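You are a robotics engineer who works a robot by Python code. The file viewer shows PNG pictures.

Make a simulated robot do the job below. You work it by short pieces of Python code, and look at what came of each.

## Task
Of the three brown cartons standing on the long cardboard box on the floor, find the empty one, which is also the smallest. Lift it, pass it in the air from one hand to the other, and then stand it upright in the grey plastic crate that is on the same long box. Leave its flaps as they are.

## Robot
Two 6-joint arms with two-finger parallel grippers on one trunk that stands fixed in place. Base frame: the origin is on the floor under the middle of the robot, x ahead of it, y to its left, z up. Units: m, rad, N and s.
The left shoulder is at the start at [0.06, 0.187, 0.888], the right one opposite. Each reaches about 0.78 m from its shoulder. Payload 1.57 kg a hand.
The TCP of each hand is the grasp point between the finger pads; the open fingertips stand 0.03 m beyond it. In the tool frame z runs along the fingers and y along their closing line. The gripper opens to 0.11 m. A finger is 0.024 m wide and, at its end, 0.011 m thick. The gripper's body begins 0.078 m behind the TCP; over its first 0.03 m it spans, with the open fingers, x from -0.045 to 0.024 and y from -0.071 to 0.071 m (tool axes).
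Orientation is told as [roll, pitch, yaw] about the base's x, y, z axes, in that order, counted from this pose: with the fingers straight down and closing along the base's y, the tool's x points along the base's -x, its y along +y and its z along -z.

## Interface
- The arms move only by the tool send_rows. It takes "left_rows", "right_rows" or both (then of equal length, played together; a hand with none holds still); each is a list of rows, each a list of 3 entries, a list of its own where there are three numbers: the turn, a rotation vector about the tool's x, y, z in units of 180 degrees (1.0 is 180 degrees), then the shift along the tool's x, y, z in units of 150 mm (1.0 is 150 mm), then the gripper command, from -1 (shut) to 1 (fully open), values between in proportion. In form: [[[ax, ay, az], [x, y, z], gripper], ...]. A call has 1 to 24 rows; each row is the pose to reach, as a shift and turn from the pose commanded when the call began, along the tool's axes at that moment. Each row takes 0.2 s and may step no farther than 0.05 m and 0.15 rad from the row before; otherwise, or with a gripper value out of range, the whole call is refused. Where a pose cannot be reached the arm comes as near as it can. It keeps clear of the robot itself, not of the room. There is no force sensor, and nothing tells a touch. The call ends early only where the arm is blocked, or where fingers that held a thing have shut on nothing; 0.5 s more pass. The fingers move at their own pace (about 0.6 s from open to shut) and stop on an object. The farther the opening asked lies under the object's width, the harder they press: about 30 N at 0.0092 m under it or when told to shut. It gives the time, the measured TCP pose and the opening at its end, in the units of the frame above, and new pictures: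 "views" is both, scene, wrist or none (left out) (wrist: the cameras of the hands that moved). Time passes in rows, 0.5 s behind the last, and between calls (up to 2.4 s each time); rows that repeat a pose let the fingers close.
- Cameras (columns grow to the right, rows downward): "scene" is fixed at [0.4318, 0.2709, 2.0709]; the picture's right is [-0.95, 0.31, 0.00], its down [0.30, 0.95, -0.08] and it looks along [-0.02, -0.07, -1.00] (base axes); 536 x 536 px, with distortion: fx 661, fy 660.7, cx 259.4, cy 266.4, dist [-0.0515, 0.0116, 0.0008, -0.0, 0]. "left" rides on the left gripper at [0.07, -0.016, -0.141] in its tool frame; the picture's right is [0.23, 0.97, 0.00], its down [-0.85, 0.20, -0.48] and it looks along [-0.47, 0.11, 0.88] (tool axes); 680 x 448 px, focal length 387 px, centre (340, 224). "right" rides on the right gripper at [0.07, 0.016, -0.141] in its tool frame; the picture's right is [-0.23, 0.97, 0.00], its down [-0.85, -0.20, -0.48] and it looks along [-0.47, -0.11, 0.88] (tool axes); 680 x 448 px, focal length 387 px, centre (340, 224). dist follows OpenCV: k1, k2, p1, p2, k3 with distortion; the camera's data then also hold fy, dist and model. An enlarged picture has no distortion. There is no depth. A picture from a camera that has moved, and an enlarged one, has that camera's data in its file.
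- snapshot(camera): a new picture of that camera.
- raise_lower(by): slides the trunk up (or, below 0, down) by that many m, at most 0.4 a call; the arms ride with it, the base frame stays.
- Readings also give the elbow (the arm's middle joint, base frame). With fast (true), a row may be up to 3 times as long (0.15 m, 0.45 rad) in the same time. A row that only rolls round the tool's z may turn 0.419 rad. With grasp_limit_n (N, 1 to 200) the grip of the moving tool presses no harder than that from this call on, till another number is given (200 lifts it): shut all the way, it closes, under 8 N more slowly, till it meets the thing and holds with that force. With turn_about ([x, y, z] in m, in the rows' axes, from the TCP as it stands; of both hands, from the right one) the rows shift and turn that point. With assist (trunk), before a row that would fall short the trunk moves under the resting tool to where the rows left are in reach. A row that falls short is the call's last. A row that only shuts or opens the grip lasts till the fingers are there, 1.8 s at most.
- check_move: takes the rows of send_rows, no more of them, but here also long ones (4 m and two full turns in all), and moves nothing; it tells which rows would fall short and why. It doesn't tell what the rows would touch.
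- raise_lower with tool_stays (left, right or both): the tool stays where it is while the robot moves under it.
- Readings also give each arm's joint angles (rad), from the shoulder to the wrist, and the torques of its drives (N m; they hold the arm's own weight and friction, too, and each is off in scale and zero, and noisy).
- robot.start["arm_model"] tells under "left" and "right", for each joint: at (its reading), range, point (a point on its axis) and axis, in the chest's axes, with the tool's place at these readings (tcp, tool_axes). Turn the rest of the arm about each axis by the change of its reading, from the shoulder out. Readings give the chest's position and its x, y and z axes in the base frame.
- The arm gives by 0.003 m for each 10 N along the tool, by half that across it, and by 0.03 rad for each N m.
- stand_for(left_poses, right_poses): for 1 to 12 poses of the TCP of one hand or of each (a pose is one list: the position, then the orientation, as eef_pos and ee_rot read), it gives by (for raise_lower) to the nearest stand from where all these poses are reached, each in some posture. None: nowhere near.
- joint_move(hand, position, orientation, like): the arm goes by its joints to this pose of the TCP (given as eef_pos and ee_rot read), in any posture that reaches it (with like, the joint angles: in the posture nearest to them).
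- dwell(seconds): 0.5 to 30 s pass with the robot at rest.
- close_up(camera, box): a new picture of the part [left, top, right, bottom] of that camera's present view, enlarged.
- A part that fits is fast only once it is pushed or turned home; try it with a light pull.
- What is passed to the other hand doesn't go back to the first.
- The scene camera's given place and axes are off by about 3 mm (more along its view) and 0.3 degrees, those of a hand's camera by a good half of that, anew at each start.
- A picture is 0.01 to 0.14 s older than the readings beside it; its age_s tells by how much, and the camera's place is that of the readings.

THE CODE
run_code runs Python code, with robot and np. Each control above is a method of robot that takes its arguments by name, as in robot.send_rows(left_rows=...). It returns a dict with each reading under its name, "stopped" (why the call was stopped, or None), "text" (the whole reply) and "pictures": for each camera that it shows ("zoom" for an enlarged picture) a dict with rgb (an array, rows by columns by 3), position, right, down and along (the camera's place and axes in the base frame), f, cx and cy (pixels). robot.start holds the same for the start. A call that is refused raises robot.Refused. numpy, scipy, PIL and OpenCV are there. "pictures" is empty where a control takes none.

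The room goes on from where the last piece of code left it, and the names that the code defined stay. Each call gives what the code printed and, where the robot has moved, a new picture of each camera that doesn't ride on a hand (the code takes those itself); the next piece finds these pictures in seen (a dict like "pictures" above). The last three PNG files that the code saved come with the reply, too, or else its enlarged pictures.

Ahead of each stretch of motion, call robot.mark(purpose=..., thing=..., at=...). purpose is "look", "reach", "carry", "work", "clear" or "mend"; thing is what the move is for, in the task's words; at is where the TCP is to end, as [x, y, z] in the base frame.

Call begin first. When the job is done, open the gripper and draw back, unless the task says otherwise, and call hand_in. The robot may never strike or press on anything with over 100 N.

Request:
begin()

```text
The code runs in /workdir/runs/start0.
time_s: 0.0
left_eef_pos: [0.3887, 0.3529, 0.7396]
left_ee_rot: [-0.002, 0.001, 0.0]
left_opening: 0.1101
left_joint angles: [0.466, 0.469, 0.0, 1.84, 0.0, 0.833, -0.466]
left_joint torques: [0.68, -9.59, 0.55, -3.21, -0.01, -0.07, 0.0]
left_elbow: [0.2008, 0.261, 1.1284]
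right_eef_pos: [0.3693, -0.3548, 0.9109]
right_ee_rot: [0.0, 0.003, 0.0]
right_opening: 0.1104
right_joint angles: [0.499, 0.23, 0.0, 1.487, 0.0, 1.424, -0.497]
right_joint torques: [0.71, -6.24, -0.63, -6.49, -0.05, 0.04, -0.05]
right_elbow: [0.1463, -0.2338, 1.1584]
trunk travel left (down, up): [-0.416, 0.574]
chest position: [0.0003, -0.0007, 0.888]
chest axes: [[1.0, 0.0004, -0.001], [-0.0004, 1.0, -0.0001], [0.001, 0.0001, 1.0]]
at 0 s; pictures: scene
```

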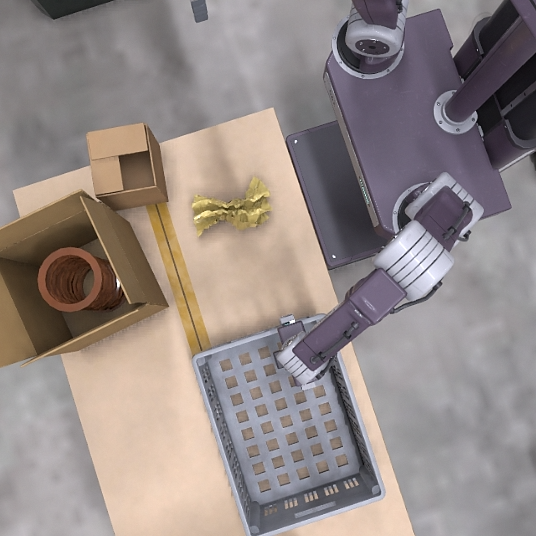

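```python
from PIL import Image
print(robot.start.keys())
print(robot.start['arm_model'])
print(robot.start['text'])
P={}
for c in ['scene','left','right']:
    r=robot.snapshot(camera=c)
    p=r['pictures'][c]; P[c]=p
    print(c,{k:v for k,v in p.items() if k!='rgb'})
    im=Image.fromarray(p['rgb'])
    if c=='scene': im=im.resize((1072,1072),Image.LANCZOS)
    im.save(c+'0.png')
```

```text
dict_keys(['stopped', 'text', 'time_s', 'left_eef_pos', 'left_ee_rot', 'left_opening', 'left_joint angles', 'left_joint torques', 'left_elbow', 'right_eef_pos', 'right_ee_rot', 'right_opening', 'right_joint angles', 'right_joint torques', 'right_elbow', 'trunk travel left (down, up)', 'chest position', 'chest axes', 'pictures', 'arm_model'])
{'left': {'at': [0.46583, 0.46932, 0.0, 1.83923, -0.00017, 0.83305, -0.4653], 'range': [[-2.25147, 2.25147], [-0.31416, 2.70526], [0.0, 0.0], [0.03491, 2.56563], [-2.86234, 2.86234], [-0.95993, 2.00713], [-3.00197, 3.00197]], 'point': [[0.0592, 0.1873, -0.0996], [0.0591, 0.1873, 0.0004], [0.0937, 0.2047, 0.0769], [0.201, 0.2587, 0.2402], [0.2742, 0.2955, 0.2109], [0.3873, 0.3523, 0.0961], [0.3874, 0.3524, 0.0261]], 'axis': [[-0.001, -0.0001, 1.0], [-0.4492, 0.8934, -0.0004], [0.0, 0.0, 0.0], [-0.4492, 0.8934, -0.0004], [-0.6617, -0.3324, 0.672], [-0.4491, 0.8935, -0.0002], [-0.0008, -0.0002, 1.0]], 'slides': [False, False, False, False, False, False, False], 'tcp': [0.3875, 0.3524, -0.1469], 'tool_axes': [[-1.0, -0.0004, -0.0008], [-0.0004, 1.0, 0.0002], [0.0008, 0.0002, -1.0]]}, 'right': {'at': [0.49829, 0.23108, 0.0, 1.48632, -0.00017, 1.42401, -0.49829], 'range': [[-2.25147, 2.25147], [-0.31416, 2.70526], [0.0, 0.0], [0.03491, 2.56563], [-2.86234, 2.86234], [-0.95993, 2.00713], [-3.00197, 3.00197]], 'point': [[0.0592, -0.1874, -0.0996], [0.0591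, -0.1874, 0.0004], [0.0763, -0.1968, 0.0838], [0.1449, -0.2343, 0.2709], [0.2191, -0.2746, 0.2922], [0.3676, -0.3554, 0.2674], [0.3676, -0.3554, 0.1974]], 'axis': [[0.001, 0.0001, -1.0], [0.478, 0.8784, 0.0005], [0.0, 0.0, 0.0], [0.478, 0.8784, 0.0005], [0.8691, -0.4728, -0.1453], [0.478, 0.8784, 0.0004], [0.0009, 0.0, -1.0]], 'slides': [False, False, False, False, False, False, False], 'tcp': [0.3678, -0.3554, 0.0244], 'tool_axes': [[-1.0, 0.0001, -0.0009], [0.0001, 1.0, 0.0], [0.0009, 0.0, -1.0]]}}
time_s: 0.0
left_eef_pos: [0.3887, 0.3529, 0.7396]
left_ee_rot: [-0.002, 0.001, 0.0]
left_opening: 0.1101
left_joint angles: [0.466, 0.469, 0.0, 1.84, 0.0, 0.833, -0.466]
left_joint torques: [0.68, -9.59, 0.55, -3.21, -0.01, -0.07, 0.0]
left_elbow: [0.2008, 0.261, 1.1284]
right_eef_pos: [0.3693, -0.3548, 0.9109]
right_ee_rot: [0.0, 0.003, 0.0]
right_opening: 0.1104
right_joint angles: [0.499, 0.23, 0.0, 1.487, 0.0, 1.424, -0.497]
right_joint torques: [0.71, -6.24, -0.63, -6.49, -0.05, 0.04, -0.05]
right_elbow: [0.1463, -0.2338, 1.1584]
trunk travel left (down, up): [-0.416, 0.574]
chest position: [0.0003, -0.0007, 0.888]
chest axes: [[1.0, 0.0004, -0.001], [-0.0004, 1.0, -0.0001], [0.001, 0.0001, 1.0]]
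scene {'position': array([0.4318, 0.2709, 2.0709]), 'right': array([-0.9522,  0.3055,  0.    ]), 'down': array([ 0.3046,  0.9495, -0.0753]), 'along': array([-0.023 , -0.0717, -0.9972]), 'f': 661.0, 'cx': 259.4, 'cy': 266.4, 'fy': 660.7, 'dist': array([-0.0515,  0.0116,  0.0008, -0.    ,  0.    ]), 'model': 'radial', 'age_s': 0.108}
left {'position': array([0.32  , 0.3374, 0.8804]), 'right': array([-0.2267,  0.974 ,  0.0021]), 'down': array([0.8563, 0.1983, 0.477 ]), 'along': array([ 0.4641,  0.1099, -0.8789]), 'f': 386.9, 'cx': 340.0, 'cy': 224.0, 'age_s': 0.021}
right {'position': array([ 0.3005, -0.3381,  1.0516]), 'right': array([ 2.272e-01,  9.738e-01, -8.000e-04]), 'down': array([ 0.8559, -0.1993,  0.4774]), 'along': array([ 0.4647, -0.1091, -0.8787]), 'f': 386.9, 'cx': 340.0, 'cy': 224.0, 'age_s': 0.018}
at 0 s; pictures: scene0.png, left0.png, right0.png
```

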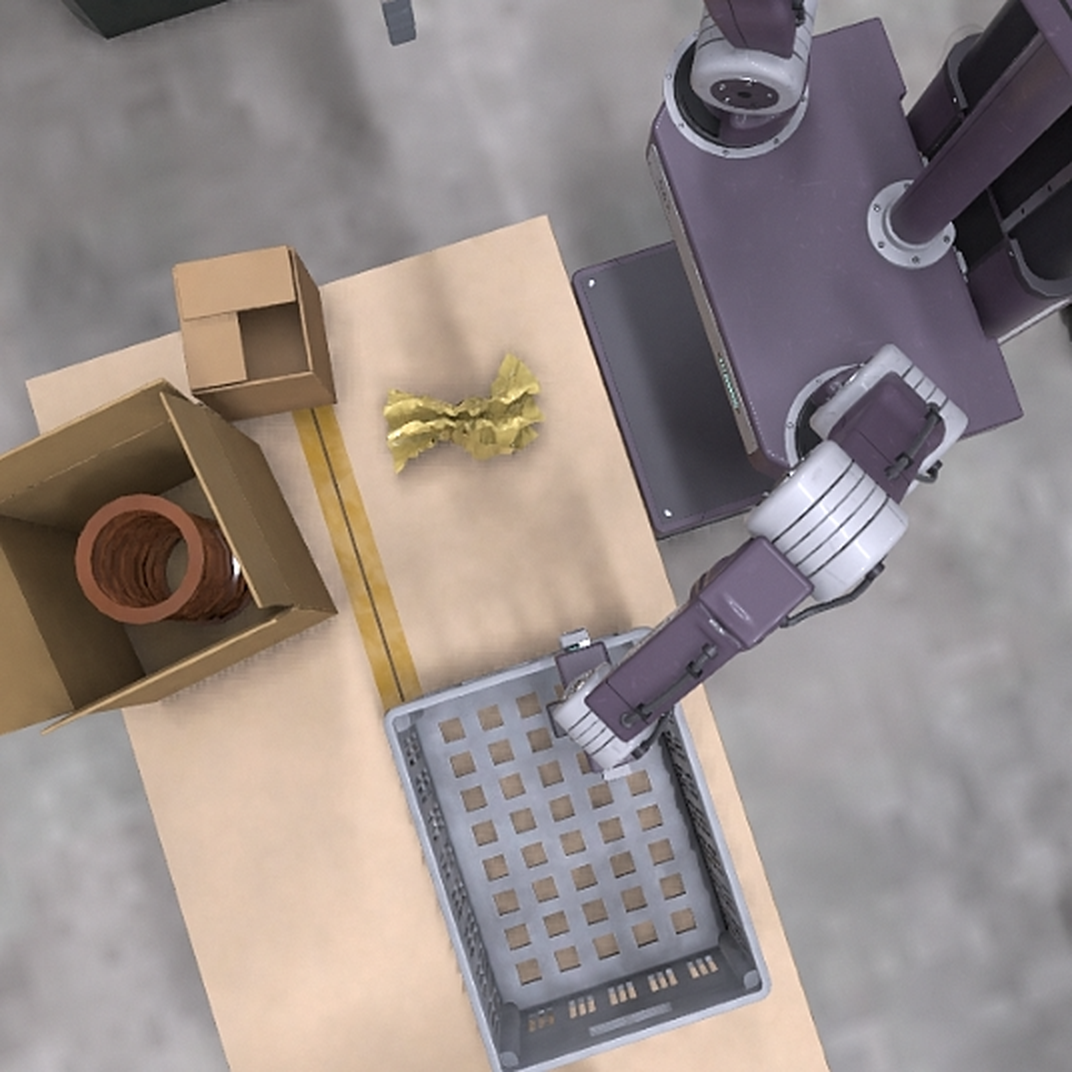

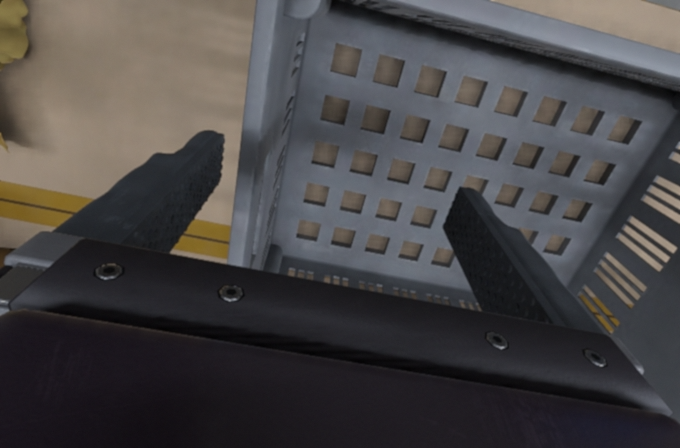

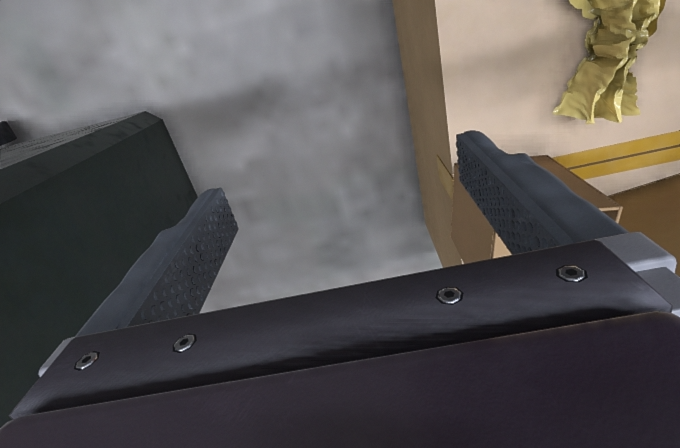

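```python
Z={}
def zoom(cam,box,name):
    r=robot.close_up(camera=cam,box=box)
    p=r['pictures']['zoom']; Z[name]=p
    print(name,p['rgb'].shape,{k:v for k,v in p.items() if k!='rgb'})
    Image.fromarray(p['rgb']).save(name+'.png')
    return p
zoom('scene',[70,110,180,220],'zs')
zoom('scene',[170,296,410,536],'zc')
zoom('right',[420,120,660,280],'zr')
```

```text
zs (536, 536, 3) {'position': array([0.4318, 0.2709, 2.0709]), 'right': array([-0.9522,  0.3055,  0.    ]), 'down': array([ 0.3046,  0.9495, -0.0753]), 'along': array([-0.023 , -0.0717, -0.9972]), 'f': 3182.3, 'cx': 918.7, 'cy': 759.5, 'age_s': 0.108}
zc (536, 536, 3) {'position': array([0.4318, 0.2709, 2.0709]), 'right': array([-0.9522,  0.3055,  0.    ]), 'down': array([ 0.3046,  0.9495, -0.0753]), 'along': array([-0.023 , -0.0717, -0.9972]), 'f': 1459.6, 'cx': 199.5, 'cy': -65.6, 'age_s': 0.108}
zr (448, 680, 3) {'position': array([ 0.3005, -0.3381,  1.0516]), 'right': array([ 2.272e-01,  9.738e-01, -8.000e-04]), 'down': array([ 0.8559, -0.1993,  0.4774]), 'along': array([ 0.4647, -0.1091, -0.8787]), 'f': 1083.3, 'cx': -220.0, 'cy': 291.2, 'age_s': 0.018}
at 0 s; pictures: zs.png, zc.png, zr.png
```

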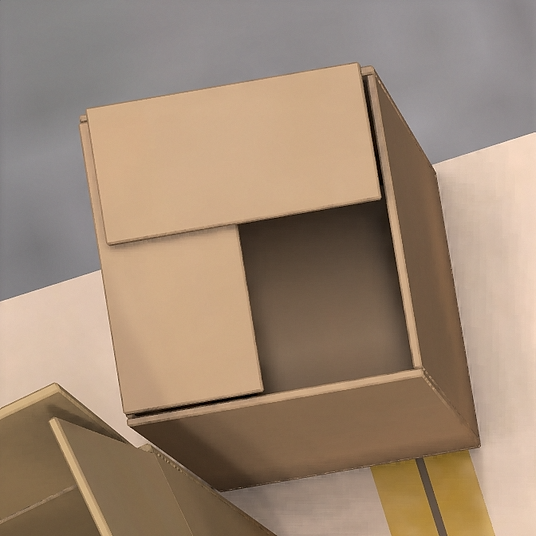

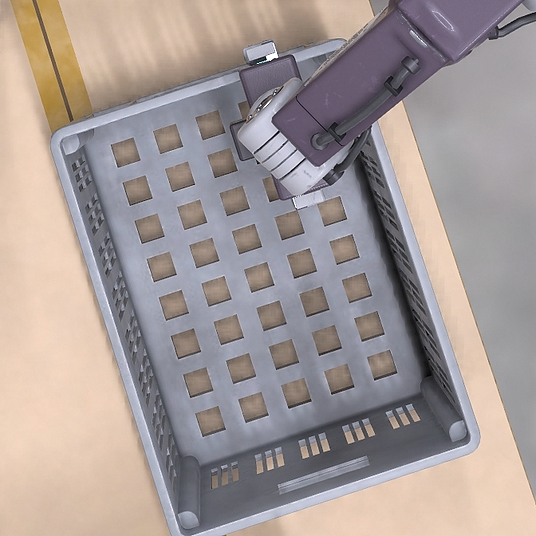

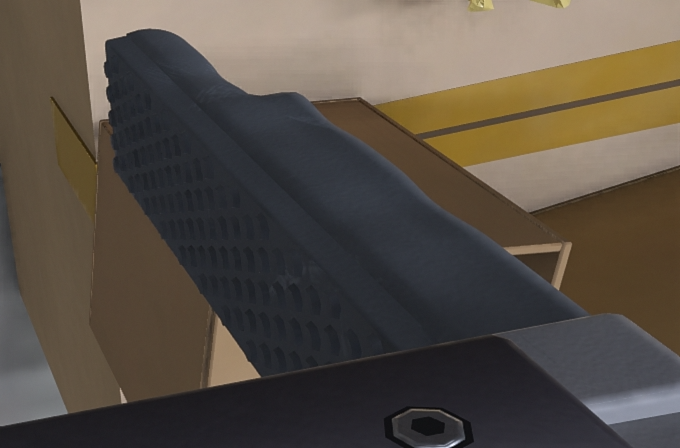

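```python
import cv2
from scipy.spatial.transform import Rotation as Rot
def ray(p,u,v):
    if 'dist' in p and p.get('dist') is not None:
        K=np.array([[p['f'],0,p['cx']],[0,p.get('fy',p['f']),p['cy']],[0,0,1]])
        x,y=cv2.undistortPoints(np.array([[[u,v]]],float),K,np.array(p['dist']))[0,0]
    else:
        x=(u-p['cx'])/p['f']; y=(v-p['cy'])/p['f']
    d=np.array(p['right'])*x+np.array(p['down'])*y+np.array(p['along'])
    return np.array(p['position']),d/np.linalg.norm(d)
def tri(*obs):
    A=np.zeros((3,3));b=np.zeros(3);R=[]
    for p,u,v in obs:
        o,d=ray(p,u,v);M=np.eye(3)-np.outer(d,d);A+=M;b+=M@o;R.append((o,M))
    X=np.linalg.solve(A,b)
    return X.round(4),[round(float(np.linalg.norm(M@(X-o))),4) for o,M in R]
def onz(p,u,v,z):
    o,d=ray(p,u,v);return (o+d*(z-o[2])/d[2]).round(4)
def proj(p,X):
    X=np.array(X,float)-p['position']
    x=X@p['right']/(X@p['along']);y=X@p['down']/(X@p['along'])
    if p.get('dist') is not None:
        k1,k2,p1,p2,k3=p['dist'];r2=x*x+y*y;s=1+k1*r2+k2*r2*r2
        x,y=x*s+2*p1*x*y+p2*(r2+2*x*x),y*s+p1*(r2+2*y*y)+2*p2*x*y
    return np.array([p['cx']+p['f']*x,p['cy']+p['f']*y])
print(tri((Z['zs'],479,446),(Z['zr'],360,98)))
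print(tri((Z['zs'],423,371),(Z['zr'],570,243)))
zoom('scene',[180,160,290,250],'zp')
zoom('right',[530,0,680,140],'zrp')
zoom('scene',[0,170,200,380],'zb')
```

```text
(array([ 0.5609, -0.0662,  0.468 ]), [0.0022, 0.0022])
(array([ 0.5601, -0.0677,  0.6537]), [0.0022, 0.0022])
zp (536, 536, 3) {'position': array([0.4318, 0.2709, 2.0709]), 'right': array([-0.9522,  0.3055,  0.    ]), 'down': array([ 0.3046,  0.9495, -0.0753]), 'along': array([-0.023 , -0.0717, -0.9972]), 'f': 3213.8, 'cx': 386.9, 'cy': 567.2, 'age_s': 0.108}
zrp (448, 680, 3) {'position': array([ 0.3005, -0.3381,  1.0516]), 'right': array([ 2.272e-01,  9.738e-01, -8.000e-04]), 'down': array([ 0.8559, -0.1993,  0.4774]), 'along': array([ 0.4647, -0.1091, -0.8787]), 'f': 1238.1, 'cx': -408.0, 'cy': 716.8, 'age_s': 0.018}
zb (536, 536, 3) {'position': array([0.4318, 0.2709, 2.0709]), 'right': array([-0.9522,  0.3055,  0.    ]), 'down': array([ 0.3046,  0.9495, -0.0753]), 'along': array([-0.023 , -0.0717, -0.9972]), 'f': 1671.3, 'cx': 674.0, 'cy': 246.1, 'age_s': 0.108}
at 0 s; pictures: zp.png, zrp.png, zb.png
```

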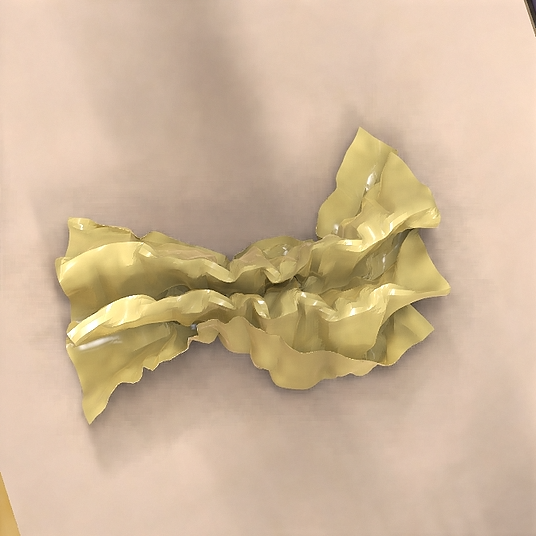

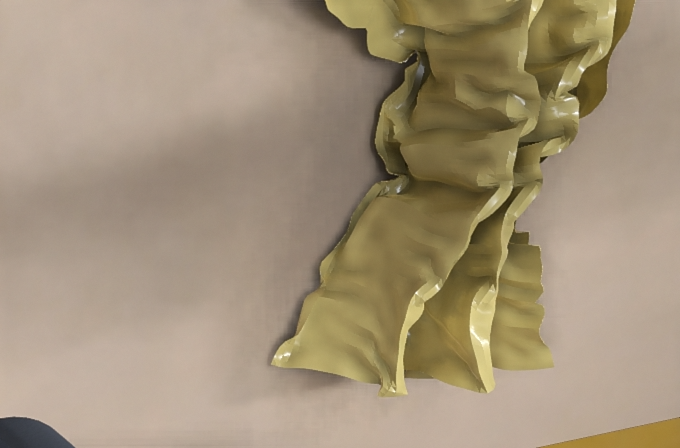

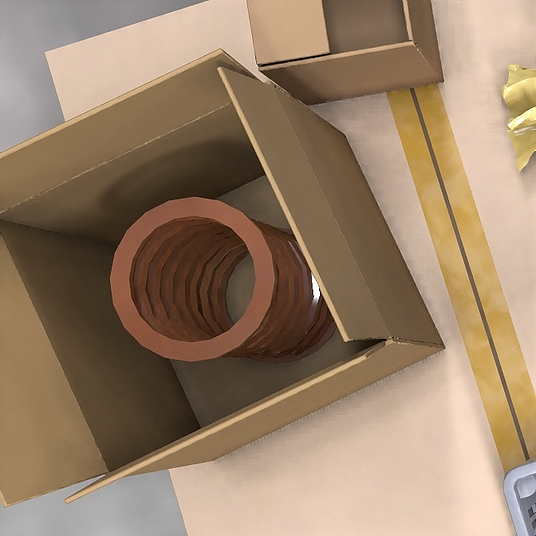

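```python
zt=0.468
for n,(u,v) in dict(a=(423,371),b=(127,419),c=(80,118),d=(372,67),flapc=(382,200),flapd=(107,244),flape=(263,391),flapf=(238,224)).items(): print(n,onz(Z['zs'],u,v,0.654))
for n,(u,v) in dict(a=(479,446),b=(220,490),d=(436,170)).items(): print('bot',n,onz(Z['zs'],u,v,zt))
print('big',[onz(Z['zb'],u,v,zt) for u,v in [(444,347),(345,134),(213,460)]])
print('long',[onz(P['scene'],u/2,v/2,zt) for u,v in [(547,214),(26,381),(830,1071),(229,1071)]])
for z in [0.6,0.65,0.7,0.75,0.8,0.85,0.9]:
    print(z,[onz(Z['zb'],u,v,z) for u,v in [(388,340),(272,84),(108,470),(222,66),(346,340),(222,50),(68,500)]])
print('crate')
for z in [0.55,0.6,0.65]:
    print(z,[onz(Z['zc'],u,v,z) for u,v in [(50,133),(345,38),(482,447),(180,540)]])
zoom('scene',[130,160,176,206],'z1')
zoom('scene',[120,115,166,161],'z2')
zoom('scene',[82,165,128,211],'z3')
```

```text
a [ 0.5582 -0.0664  0.654 ]
b [ 0.6915 -0.0862  0.654 ]
c [ 0.6721 -0.2249  0.654 ]
d [ 0.5391 -0.207   0.654 ]
flapc [ 0.5528 -0.1469  0.654 ]
flapd [ 0.6771 -0.1656  0.654 ]
flape [ 0.6295 -0.0797  0.654 ]
flapf [ 0.6181 -0.1563  0.654 ]
bot a [ 0.559  -0.0651  0.468 ]
bot b [ 0.6911 -0.0837  0.468 ]
bot d [ 0.5378 -0.2083  0.468 ]
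big [array([0.6341, 0.1806, 0.468 ]), array([ 0.6645, -0.045 ,  0.468 ]), array([0.8754, 0.2161, 0.468 ])]
long [array([ 0.24  , -0.2122,  0.468 ]), array([ 0.9174, -0.21  ,  0.468 ]), array([0.2382, 0.8814, 0.468 ]), array([0.9199, 0.6624, 0.468 ])]
0.6 [array([0.6625, 0.1672, 0.6   ]), array([ 0.694 , -0.0817,  0.6   ]), array([0.9287, 0.2009, 0.6   ]), array([ 0.7317, -0.1108,  0.6   ]), array([0.6976, 0.1559, 0.6   ]), array([ 0.7276, -0.1246,  0.6   ]), array([0.9692, 0.2152, 0.6   ])]
0.65 [array([0.6546, 0.1707, 0.65  ]), array([ 0.6851, -0.0697,  0.65  ]), array([0.9118, 0.2032, 0.65  ]), array([ 0.7216, -0.0978,  0.65  ]), array([0.6886, 0.1598, 0.65  ]), array([ 0.7176, -0.1111,  0.65  ]), array([0.951, 0.217, 0.65 ])]
0.7 [array([0.6468, 0.1742, 0.7   ]), array([ 0.6762, -0.0577,  0.7   ]), array([0.8949, 0.2056, 0.7   ]), array([ 0.7114, -0.0848,  0.7   ]), array([0.6796, 0.1637, 0.7   ]), array([ 0.7075, -0.0977,  0.7   ]), array([0.9327, 0.2189, 0.7   ])]
0.75 [array([0.639 , 0.1777, 0.75  ]), array([ 0.6673, -0.0457,  0.75  ]), array([0.878, 0.208, 0.75 ]), array([ 0.7012, -0.0718,  0.75  ]), array([0.6705, 0.1676, 0.75  ]), array([ 0.6975, -0.0842,  0.75  ]), array([0.9144, 0.2208, 0.75  ])]
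0.8 [array([0.6311, 0.1813, 0.8   ]), array([ 0.6584, -0.0337,  0.8   ]), array([0.8611, 0.2104, 0.8   ]), array([ 0.691 , -0.0589,  0.8   ]), array([0.6615, 0.1715, 0.8   ]), array([ 0.6874, -0.0708,  0.8   ]), array([0.8962, 0.2227, 0.8   ])]
0.85 [array([0.6233, 0.1848, 0.85  ]), array([ 0.6495, -0.0217,  0.85  ]), array([0.8442, 0.2128, 0.85  ]), array([ 0.6808, -0.0459,  0.85  ]), array([0.6525, 0.1754, 0.85  ]), array([ 0.6773, -0.0573,  0.85  ]), array([0.8779, 0.2246, 0.85  ])]
0.9 [array([0.6154, 0.1883, 0.9   ]), array([ 0.6406, -0.0098,  0.9   ]), array([0.8273, 0.2152, 0.9   ]), array([ 0.6706, -0.0329,  0.9   ]), array([0.6434, 0.1793, 0.9   ]), array([ 0.6673, -0.0439,  0.9   ]), array([0.8596, 0.2265, 0.9   ])]
crate
0.55 [array([0.6069, 0.3105, 0.55  ]), array([0.2857, 0.3106, 0.55  ]), array([0.2827, 0.7477, 0.55  ]), array([0.6035, 0.7414, 0.55  ])]
0.6 [array([0.6011, 0.3092, 0.6   ]), array([0.2905, 0.3093, 0.6   ]), array([0.2876, 0.732 , 0.6   ]), array([0.5979, 0.726 , 0.6   ])]
0.65 [array([0.5954, 0.3079, 0.65  ]), array([0.2953, 0.308 , 0.65  ]), array([0.2925, 0.7163, 0.65  ]), array([0.5922, 0.7105, 0.65  ])]
z1 (536, 536, 3) {'position': array([0.4318, 0.2709, 2.0709]), 'right': array([-0.9522,  0.3055,  0.    ]), 'down': array([ 0.3046,  0.9495, -0.0753]), 'along': array([-0.023 , -0.0717, -0.9972]), 'f': 7644.6, 'cx': 1502.1, 'cy': 1236.0, 'age_s': 0.108}
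z2 (536, 536, 3) {'position': array([0.4318, 0.2709, 2.0709]), 'right': array([-0.9522,  0.3055,  0.    ]), 'down': array([ 0.3046,  0.9495, -0.0753]), 'along': array([-0.023 , -0.0717, -0.9972]), 'f': 7617.0, 'cx': 1614.7, 'cy': 1755.0, 'age_s': 0.108}
z3 (536, 536, 3) {'position': array([0.4318, 0.2709, 2.0709]), 'right': array([-0.9522,  0.3055,  0.    ]), 'down': array([ 0.3046,  0.9495, -0.0753]), 'along': array([-0.023 , -0.0717, -0.9972]), 'f': 7603.3, 'cx': 2051.2, 'cy': 1174.2, 'age_s': 0.108}
at 0 s; pictures: z1.png, z2.png, z3.png
```

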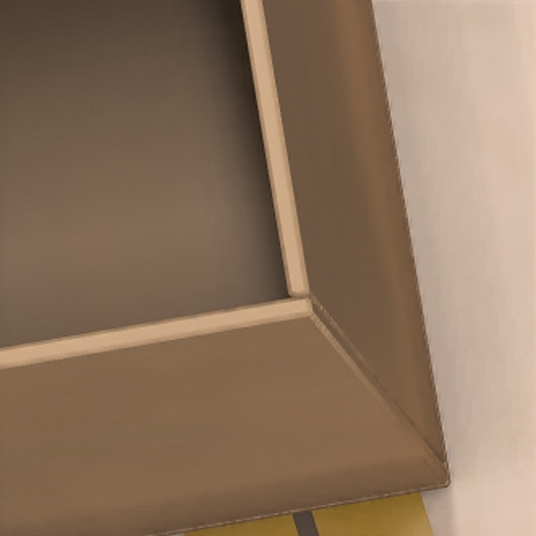

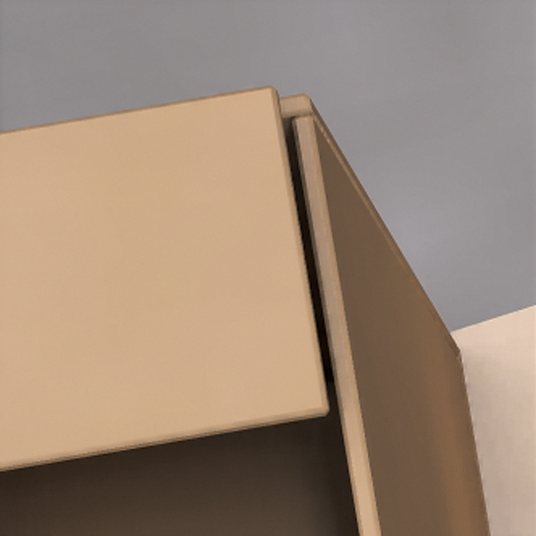

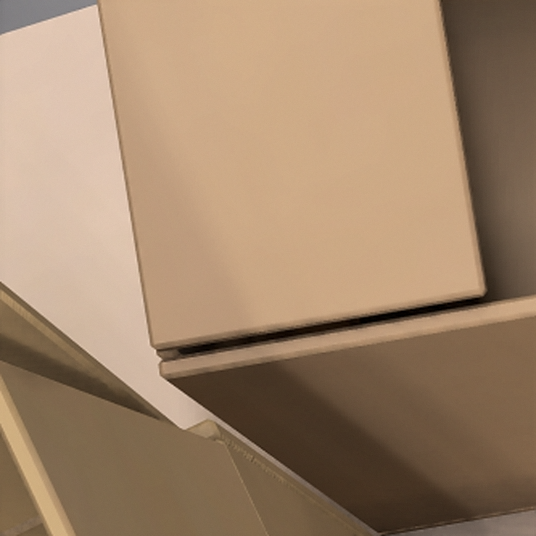

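```python
from scipy.optimize import least_squares
AM=robot.start['arm_model']
R0=np.diag([-1.,1,-1])
def rpy2R(r): return Rot.from_euler('xyz',r).as_matrix()@R0
def R2rpy(R): return Rot.from_matrix(R@R0.T).as_euler('xyz')
def fk(h,q,cz=0.888,pts=False):
    m=AM[h];R=np.eye(3);t=np.zeros(3);PP=[]
    for i in range(7):
        a=np.array(m['axis'][i]);p=np.array(m['point'][i])
        PP.append(R@p+t+[0,0,cz])
        if np.linalg.norm(a)<.5: continue
        Ri=Rot.from_rotvec(a/np.linalg.norm(a)*(q[i]-m['at'][i])).as_matrix()
        t=t+R@(p-Ri@p);R=R@Ri
    X=R@np.array(m['tcp'])+t+[0,0,cz];RR=R@np.array(m['tool_axes']).T
    return (X,RR,np.array(PP)) if pts else (X,RR)
idx=[0,1,3,4,5,6]
def ik(h,X,R,q0,cz=0.888):
    rg=np.array(AM[h]['range'])[idx]
    def f(x):
        q=np.zeros(7);q[idx]=x;p,Q=fk(h,q,cz)
        return np.r_[p-X,0.3*Rot.from_matrix(Q@R.T).as_rotvec()]
    s=least_squares(f,np.clip(np.array(q0)[idx],rg[:,0]+1e-4,rg[:,1]-1e-4),bounds=(rg[:,0],rg[:,1]))
    q=np.zeros(7);q[idx]=s.x
    return q,np.linalg.norm(s.fun)
S=robot.start
def pose(r,h): return np.array(r[h+'_eef_pos']),rpy2R(r[h+'_ee_rot'])
# finger profile on tool plane x=+0.012
X,R=pose(S,'right')
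def ontool(p,u,v,X,R,x=0.012):
    o,d=ray(p,u,v);o=R.T@(o-X);d=R.T@d
    return (o+d*(x-o[0])/d[0]).round(4)
for uv in [(107,40),(130,30),(170,33),(225,80),(250,95),(300,94),(330,125),(450,212),(585,315),(420,345)]:
    print(uv,ontool(Z['zr'],*uv,X,R))
print('lower',[ontool(Z['zr'],*uv,X,R,-0.012) for uv in [(115,168),(260,375)]])
print('body',[ontool(P['right'],*uv,X,R,0.024) for uv in [(75,338),(598,239),(640,232),(10,418),(672,312)]])
zoom('left',[230,0,680,297],'zl')
zoom('scene',[200,330,330,460],'zc2')
zoom('scene',[60,380,216,536],'zfar')
```

```text
(107, 40) [0.012  0.0558 0.027 ]
(130, 30) [0.012  0.0601 0.0293]
(170, 33) [0.012  0.0646 0.0238]
(225, 80) [0.012  0.0646 0.0005]
(250, 95) [ 0.012   0.0653 -0.0063]
(300, 94) [ 0.012   0.0704 -0.0093]
(330, 125) [ 0.012   0.0694 -0.02  ]
(450, 212) [ 0.012   0.07   -0.0448]
(585, 315) [ 0.012   0.07   -0.0648]
(420, 345) [ 0.012   0.0572 -0.0647]
lower [array([-0.012 ,  0.0563,  0.0314]), array([-0.012 ,  0.056 , -0.0329])]
body [array([ 0.024 , -0.0503, -0.0814]), array([ 0.024 ,  0.0536, -0.0809]), array([ 0.024 ,  0.0606, -0.0812]), array([ 0.024 , -0.0503, -0.0995]), array([ 0.024 ,  0.0527, -0.0999])]
zl (448, 680, 3) {'position': array([0.32  , 0.3374, 0.8804]), 'right': array([-0.2267,  0.974 ,  0.0021]), 'down': array([0.8563, 0.1983, 0.477 ]), 'along': array([ 0.4641,  0.1099, -0.8789]), 'f': 583.6, 'cx': 167.1, 'cy': 337.9, 'age_s': 0.021}
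zc2 (536, 536, 3) {'position': array([0.4318, 0.2709, 2.0709]), 'right': array([-0.9522,  0.3055,  0.    ]), 'down': array([ 0.3046,  0.9495, -0.0753]), 'along': array([-0.023 , -0.0717, -0.9972]), 'f': 2706.7, 'cx': 244.8, 'cy': -260.7, 'age_s': 0.108}
zfar (536, 536, 3) {'position': array([0.4318, 0.2709, 2.0709]), 'right': array([-0.9522,  0.3055,  0.    ]), 'down': array([ 0.3046,  0.9495, -0.0753]), 'along': array([-0.023 , -0.0717, -0.9972]), 'f': 2226.8, 'cx': 681.1, 'cy': -383.4, 'age_s': 0.108}
at 0 s; pictures: zl.png, zc2.png, zfar.png
```

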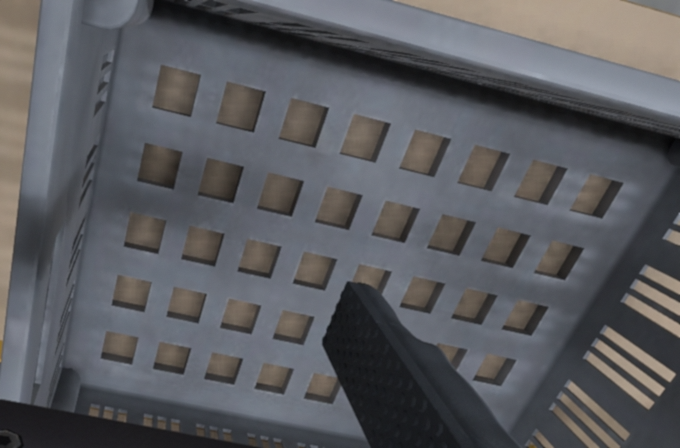

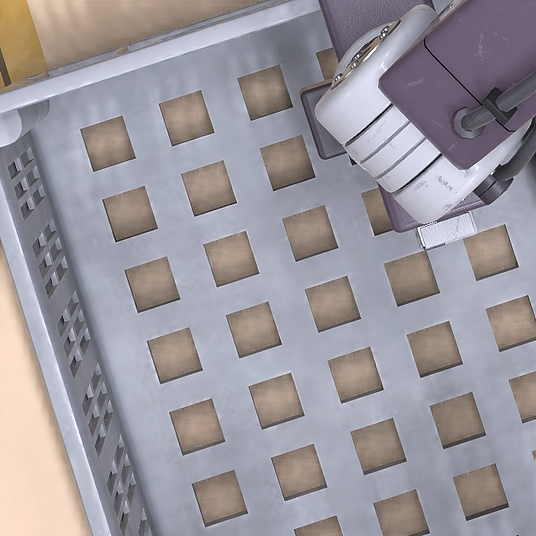

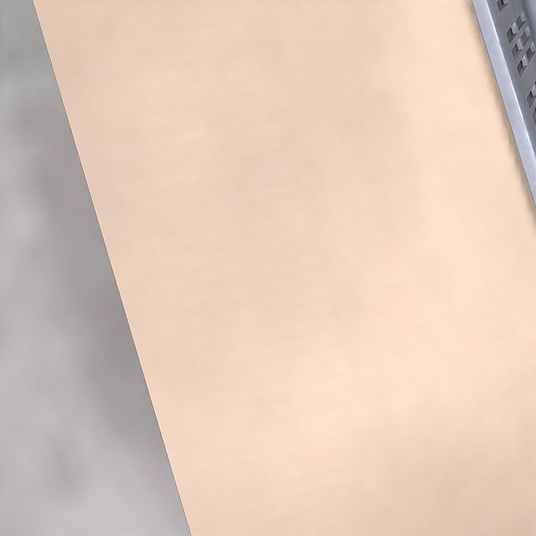

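```python
for a,b in [((108,330),(122,115)),((138,335),(135,158)),((101,358),(80,128)),((132,363),(94,171)),((131,213),(280,64)),((166,219),(293,107)),((124,247),(238,78)),((159,253),(251,120))]:
    print(tri((Z['zl'],*a),(Z['zc2'],*b)))
# rim outer edge (low y side) seen by left camera
for z in [0.6,0.62,0.64,0.66]:
    print(z,onz(Z['zl'],42,0,z),onz(Z['zl'],2,380,z),onz(Z['zl'],350,0,z),onz(Z['zl'],679,77,z),onz(Z['zc'],420,255,z))
def cframe(psi):
    u=np.array([np.cos(psi),np.sin(psi),0]);v=np.array([np.sin(psi),-np.cos(psi),0]);return u,v,np.array([0,0,1.])
def poseA(C,psi,th,vt=0.05,d=0.006,s=1):
    u,v,w=cframe(psi)
    z=-w*np.cos(th)-v*np.sin(th);y=s*u;x=np.cross(y,z)
    return C+0.002*u+vt*v-d*w,np.c_[x,y,z]
def poseB(C,psi,th,ut=0.044,d=0.006,s=1):
    u,v,w=cframe(psi)
    z=-w*np.cos(th)-u*np.sin(th);y=-s*v;x=np.cross(y,z)
    return C+0.002*v+ut*u-d*w,np.c_[x,y,z]
d2r=np.pi/180
C0=np.array([0.559,-0.0665,0.654]);psi0=-8.1*d2r
qR=S['right_joint angles'];qL=S['left_joint angles']
for th in [20,30]:
    X,R=poseA(C0,psi0,th*d2r);q,e=ik('right',X,R,qR);print('pick',th,X.round(3),R2rpy(R).round(2),q.round(2),round(e,4))
    for C in [(0.33,0.05,0.80),(0.33,0.05,0.86),(0.38,0.05,0.8)]:
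      for psi in [35,45,60]:
        X,R=poseA(np.array(C),psi*d2r,th*d2r);q,e=ik('right',X,R,qR)
        X2,R2=poseB(np.array(C),psi*d2r,th*d2r);q2,e2=ik('left',X2,R2,qL)
        print(C,psi,q.round(2),round(e,3),q2.round(2),round(e2,3))
```

```text
(array([0.5297, 0.3423, 0.49  ]), [0.0011, 0.0011])
(array([0.5303, 0.3669, 0.487 ]), [0.0026, 0.0026])
(array([0.5552, 0.3417, 0.49  ]), [0.0014, 0.0014])
(array([0.5551, 0.367 , 0.4882]), [0.0023, 0.0023])
(array([0.4334, 0.3415, 0.5036]), [0.0013, 0.0013])
(array([0.4341, 0.3665, 0.4965]), [0.0025, 0.0025])
(array([0.459 , 0.3417, 0.4997]), [0.0015, 0.0015])
(array([0.4595, 0.3668, 0.4944]), [0.0019, 0.0019])
0.6 [0.3241 0.2855 0.6   ] [0.5158 0.2872 0.6   ] [0.295  0.4103 0.6   ] [0.2898 0.5626 0.6   ] [0.2868 0.5364 0.6   ]
0.62 [0.3238 0.2892 0.62  ] [0.5018 0.2908 0.62  ] [0.2968 0.4051 0.62  ] [0.2919 0.5465 0.62  ] [0.2888 0.5328 0.62  ]
0.64 [0.3235 0.2929 0.64  ] [0.4878 0.2943 0.64  ] [0.2986 0.3999 0.64  ] [0.2941 0.5305 0.64  ] [0.2907 0.5292 0.64  ]
0.66 [0.3232 0.2966 0.66  ] [0.4739 0.2979 0.66  ] [0.3004 0.3947 0.66  ] [0.2962 0.5144 0.66  ] [0.2927 0.5256 0.66  ]
pick 20 [ 0.554 -0.116  0.648] [ 0.    0.35 -1.71] [0.02 1.04 0.   1.18 0.44 0.92 1.42] 0.0
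(0.33, 0.05, 0.8) 35 [-0.36  0.42  0.    1.75  0.38  1.1   1.12] 0.0 [-0.17  0.45  0.    1.7   0.26  1.25  0.67] 0.0
(0.33, 0.05, 0.8) 45 [-0.38  0.48  0.    1.64  0.35  1.18  1.  ] 0.0 [-0.13  0.39  0.    1.79  0.3   1.19  0.78] 0.0
(0.33, 0.05, 0.8) 60 [-0.42  0.58  0.    1.46  0.29  1.31  0.84] 0.0 [-0.08  0.31  0.    1.92  0.36  1.09  0.94] 0.0
(0.33, 0.05, 0.86) 35 [-0.36  0.34  0.    1.62  0.35  1.29  1.2 ] 0.0 [-0.17  0.37  0.    1.57  0.25  1.46  0.72] 0.0
(0.33, 0.05, 0.86) 45 [-0.38  0.42  0.    1.5   0.33  1.38  1.07] 0.0 [-0.13  0.32  0.    1.65  0.28  1.4   0.84] 0.0
(0.33, 0.05, 0.86) 60 [-0.42  0.53  0.    1.32  0.28  1.51  0.9 ] 0.0 [-0.08  0.22  0.    1.79  0.33  1.3   1.01] 0.0
(0.38, 0.05, 0.8) 35 [-0.31  0.57  0.    1.49  0.36  1.21  1.12] 0.0 [-0.15  0.61  0.    1.42  0.24  1.38  0.69] 0.0
(0.38, 0.05, 0.8) 45 [-0.33  0.65  0.    1.35  0.32  1.31  1.01] 0.0 [-0.12  0.55  0.    1.52  0.28  1.3   0.8 ] 0.0
(0.38, 0.05, 0.8) 60 [-0.38  0.76  0.    1.14  0.27  1.47  0.84] 0.0 [-0.07  0.46  0.    1.68  0.34  1.18  0.96] 0.0
pick 30 [ 0.554 -0.116  0.648] [ 0.    0.52 -1.71] [0.1  1.07 0.   1.2  0.66 0.96 1.2 ] 0.0
(0.33, 0.05, 0.8) 35 [-0.26  0.48  0.    1.73  0.53  1.19  0.95] 0.0 [-0.11  0.56  0.    1.58  0.34  1.42  0.59] 0.0
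(0.33, 0.05, 0.8) 45 [-0.29  0.57  0.    1.58  0.47  1.3   0.88] 0.0 [-0.06  0.5   0.    1.69  0.39  1.34  0.67] 0.0
(0.33, 0.05, 0.8) 60 [-0.35  0.69  0.    1.34  0.4   1.47  0.76] 0.0 [0.01 0.4  0.   1.87 0.48 1.21 0.79] 0.0
(0.33, 0.05, 0.86) 35 [-0.26  0.4   0.    1.6   0.5   1.37  1.06] 0.0 [-0.11  0.49  0.    1.45  0.34  1.61  0.66] 0.0
(0.33, 0.05, 0.86) 45 [-0.29  0.49  0.    1.45  0.46  1.48  0.97] 0.0 [-0.06  0.42  0.    1.57  0.38  1.52  0.75] 0.0
(0.33, 0.05, 0.86) 60 [-0.35  0.64  0.    1.2   0.39  1.65  0.84] 0.0 [0.01 0.3  0.   1.75 0.45 1.4  0.88] 0.0
(0.38, 0.05, 0.8) 35 [-0.23  0.64  0.    1.45  0.5   1.31  0.99] 0.0 [-0.1   0.74  0.    1.26  0.33  1.56  0.63] 0.0
(0.38, 0.05, 0.8) 45 [-0.26  0.74  0.    1.26  0.45  1.44  0.92] 0.0 [-0.05  0.66  0.    1.4   0.38  1.46  0.72] 0.0
(0.38, 0.05, 0.8) 60 [-0.32  0.9   0.    0.95  0.38  1.66  0.8 ] 0.0 [0.01 0.55 0.   1.61 0.46 1.3  0.84] 0.0
at 0 s; pictures: none, as the robot has not moved
```

```python
zoom('scene',[235,390,365,520],'zc3')
zoom('left',[490,90,680,270],'zl2')
zoom('left',[270,30,480,260],'zl3')
```

```text
zc3 (536, 536, 3) {'position': array([0.4318, 0.2709, 2.0709]), 'right': array([-0.9522,  0.3055,  0.    ]), 'down': array([ 0.3046,  0.9495, -0.0753]), 'along': array([-0.023 , -0.0717, -0.9972]), 'f': 2687.8, 'cx': 101.4, 'cy': -503.6, 'age_s': 0.108}
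zl2 (448, 680, 3) {'position': array([0.32  , 0.3374, 0.8804]), 'right': array([-0.2267,  0.974 ,  0.0021]), 'down': array([0.8563, 0.1983, 0.477 ]), 'along': array([ 0.4641,  0.1099, -0.8789]), 'f': 963.0, 'cx': -166.2, 'cy': 333.5, 'age_s': 0.021}
zl3 (448, 680, 3) {'position': array([0.32  , 0.3374, 0.8804]), 'right': array([-0.2267,  0.974 ,  0.0021]), 'down': array([0.8563, 0.1983, 0.477 ]), 'along': array([ 0.4641,  0.1099, -0.8789]), 'f': 753.6, 'cx': 271.8, 'cy': 377.9, 'age_s': 0.021}
at 0 s; pictures: zc3.png, zl2.png, zl3.png
```

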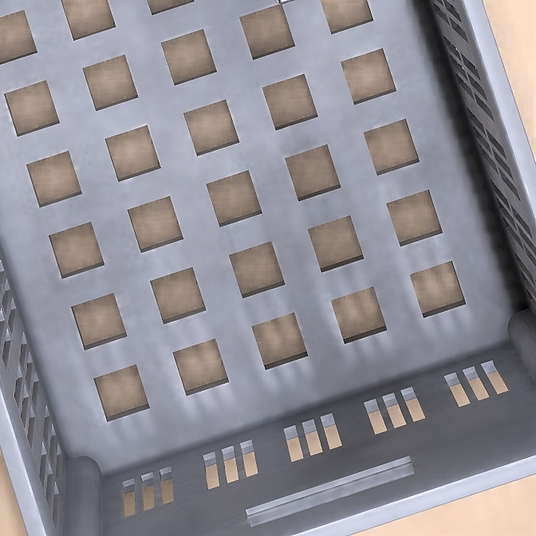

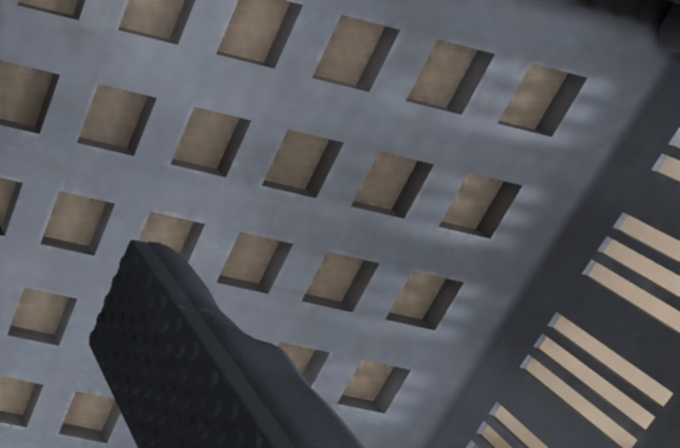

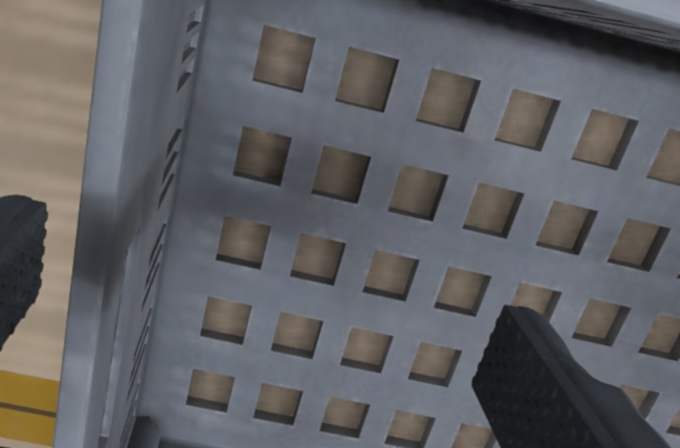

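```python
M=[(('zl2',587,76),('zc3',453,260)),(('zl2',552,136),('zc3',423,318))]
M=[(('zl2',587,76),('zc3',466,304)),(('zl2',552,136),('zc3',423,318)),(('zl2',533,63),('zc3',453,260)),(('zl2',498,122),('zc3',410,274)),
   (('zl2',410,369),('zc3',228,382)),(('zl2',385,412),('zc3',186,395)),
   (('zl3',194,369),('zc2',122,115)),(('zl3',187,404),('zc2',80,128)),(('zl3',227,411),('zc2',94,171)),(('zl3',224,216),('zc2',280,64)),(('zl3',261,269),('zc2',251,120))]
for z in [0.465,0.47,0.475,0.48,0.485,0.49]:
    D=np.array([onz(Z[a[0]],a[1],a[2],z)-onz(Z[b[0]],b[1],b[2],z) for a,b in M])
    print(z,D.mean(0).round(4),D.std(0).round(4))
# thickness: hole corner top (587,76), bottom about (566,74)
print(onz(Z['zl2'],552,136,0.478),[onz(Z['zl2'],536,131,z) for z in (0.472,0.468,0.464)])
```

```text
0.465 [0.0105 0.0002 0.    ] [0.0019 0.0038 0.    ]
0.47 [ 0.0088 -0.0013  0.    ] [0.0011 0.0024 0.    ]
0.475 [ 0.0072 -0.0027  0.    ] [0.0005 0.001  0.    ]
0.48 [ 0.0056 -0.0042  0.    ] [0.0006 0.0007 0.    ]
0.485 [ 0.004  -0.0056  0.    ] [0.0013 0.002  0.    ]
0.49 [ 0.0024 -0.0071  0.    ] [0.0021 0.0034 0.    ]
[0.3693 0.6657 0.478 ] [array([0.3696, 0.6626, 0.472 ]), array([0.3701, 0.6658, 0.468 ]), array([0.3706, 0.6689, 0.464 ])]
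at 0 s; pictures: none, as the robot has not moved
```

```python
def g(op): return float(np.clip(op/0.11*2-1,-1,1))
def row(base,X,R,gr):
    X0,Rb=base
    return [list(map(float,Rot.from_matrix(Rb.T@R).as_rotvec()/np.pi)),list(map(float,Rb.T@(X-X0)/0.15)),float(gr)]
bR=pose(S,'right');bL=pose(S,'left')
CH=np.array([0.39,0.10,0.85])
for thA,thB in [(40,0),(35,0),(30,0),(20,0),(40,10),(45,0)]:
    XA,RA=poseA(C0,psi0,thA*d2r,vt=0.05,d=0.0)
    XH,RH=poseA(CH,0,thA*d2r,vt=0.05,d=0.0)
    XB,RB=poseB(CH,0,thB*d2r,ut=0.048,d=0.005)
    rr=[row(bR,XA-RA[:,2]*0.09,RA,g(.04)),row(bR,XA,RA,g(.004)),row(bR,XA+[0,0,.15],RA,g(.004)),row(bR,XH,RH,g(.004)),row(bR,XH,RH,g(.004)),row(bR,XH,RH,g(.004))]
    ll=[row(bL,*bL,1)]*3+[row(bL,XB+[0,0.1,.08],RB,g(.035)),row(bL,XB+[0,0,.06],RB,g(.035)),row(bL,XB,RB,g(.035))]
    r=robot.check_move(left_rows=ll,right_rows=rr)
    print(thA,thB,r['text'])
```

```text
40 0 every row is in reach
35 0 every row is in reach
30 0 every row is in reach
20 0 left hand would fall short: row 6 (row 6: the arm would meet the other arm; short by 0.012 m and 0.0 rad; another posture of the arm reaches the last pose; with assist the robot looks for a place from which the rows are in reach)
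40 10 every row is in reach
45 0 every row is in reach
at 0 s; pictures: scene
```

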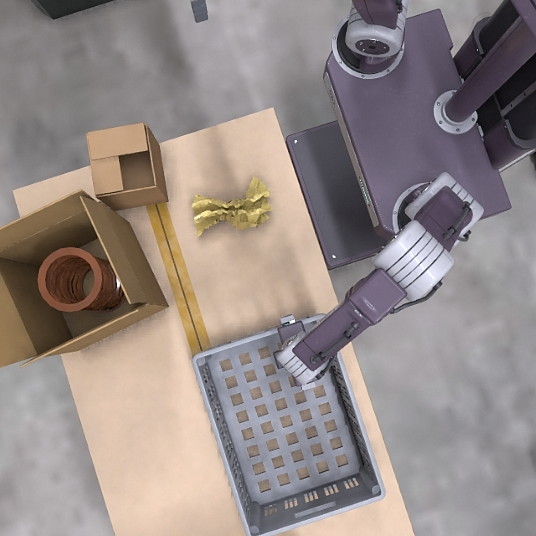

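```python
from scipy.spatial.transform import Slerp
def ease(t): return 0.5*(t*t*(3-2*t))+0.5*(0.5-0.5*np.cos(np.pi*t))
def bez(pts,s):
    p=[np.array(x,float) for x in pts]
    while len(p)>1: p=[a*(1-s)+b*s for a,b in zip(p[:-1],p[1:])]
    return p[0]
def slerp(Ra,Rb,s): return Ra@Rot.from_rotvec(Rot.from_matrix(Ra.T@Rb).as_rotvec()*s).as_matrix()
def path(base,pts,R1,g0,g1,n,rs=(0,1)):
    rows=[];prev=base;mx=[0,0]
    for i in range(1,n+1):
        s=ease(i/n);X=bez([base[0]]+list(pts),s);R=slerp(base[1],R1,np.clip((s-rs[0])/(rs[1]-rs[0]),0,1))
        mx=[max(mx[0],np.linalg.norm(X-prev[0])),max(mx[1],Rot.from_matrix(prev[1].T@R).magnitude())];prev=(X,R)
        rows.append(row(base,X,R,g0+(g1-g0)*s))
    print('max step',np.round(mx,3))
    return rows
def save(r,c,n):
    p=r['pictures'][c];Z[n]=p;Image.fromarray(p['rgb']).save(n+'.png');return p
thA=36*d2r
XA,RA=poseA(C0+[0.002,0,0],psi0,thA,vt=0.05,d=0.0)
pre=XA+[0,-0.012,0.072]
rows=path(bR,[pre+[-0.03,-0.04,0.09],pre],RA,1,g(0.044),20)
print(robot.check_move(right_rows=rows)['text'])
robot.mark(purpose='reach',thing='the empty, smallest carton',at=[float(x) for x in XA])
r=robot.send_rows(right_rows=rows,views='both');print(r['text'])
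cR=(pre,RA)
save(r,'right','r1')
```

```text
max step [0.029 0.137]
every row is in reach
time_s: 5.0
left_eef_pos: [0.3888, 0.3526, 0.7391]
left_ee_rot: [-0.002, 0.001, 0.0]
left_opening: 0.1101
left_joint angles: [0.466, 0.468, 0.0, 1.843, 0.0, 0.833, -0.464]
left_joint torques: [0.82, -9.77, 0.56, -3.34, -0.05, -0.04, 0.02]
left_elbow: [0.2008, 0.261, 1.1284]
right_eef_pos: [0.5553, -0.129, 0.7265]
right_ee_rot: [0.003, 0.63, -1.708]
right_opening: 0.0439
right_joint angles: [0.175, 0.942, 0.0, 1.189, 0.703, 1.148, 1.187]
right_joint torques: [0.95, -11.21, -0.54, -5.66, 0.61, 0.28, -0.07]
right_elbow: [0.308, -0.2289, 1.0279]
right joints allow a turn about the tool's z of: [1.745, -4.189]
trunk travel left (down, up): [-0.416, 0.574]
chest position: [0.0017, 0.0001, 0.8879]
chest axes: [[1.0, 0.0, -0.0017], [0.0, 1.0, -0.0003], [0.0017, 0.0003, 1.0]]
at 5 s; pictures: scene, r1.png
```

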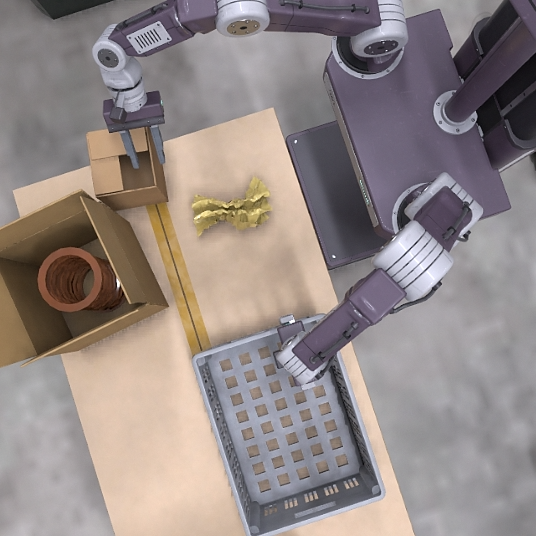

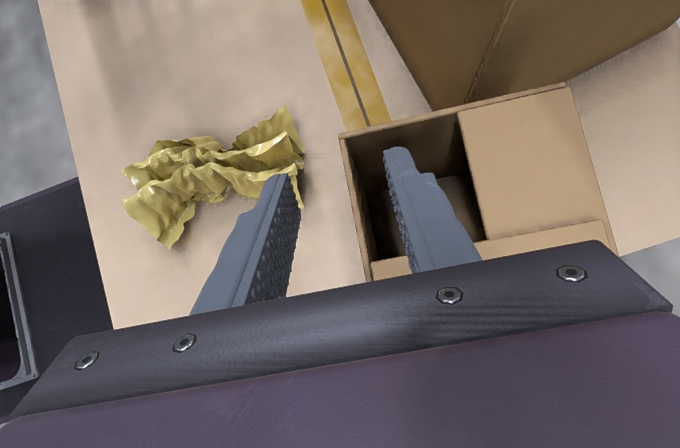

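```python
p=zoom('right',[310,70,640,290],'r1z')
im=(255*(p['rgb']/255.)**0.55).astype(np.uint8);Image.fromarray(im).resize((1360,896),Image.LANCZOS).save('r1z.png')
zoom('scene',[70,60,210,220],'s1z')
```

```text
r1z (448, 680, 3) {'position': array([ 0.5667, -0.1574,  0.8818]), 'right': array([ 0.9398, -0.3148, -0.1326]), 'down': array([-0.3303, -0.9365, -0.1181]), 'along': array([-0.087 ,  0.1547, -0.9841]), 'f': 787.9, 'cx': 65.1, 'cy': 313.6, 'age_s': 0.018}
s1z (536, 536, 3) {'position': array([0.4318, 0.2709, 2.0709]), 'right': array([-0.9522,  0.3055,  0.    ]), 'down': array([ 0.3046,  0.9495, -0.0753]), 'along': array([-0.023 , -0.0717, -0.9972]), 'f': 2185.3, 'cx': 665.8, 'cy': 689.4, 'age_s': 0.108}
at 5 s; pictures: r1z.png, s1z.png
```

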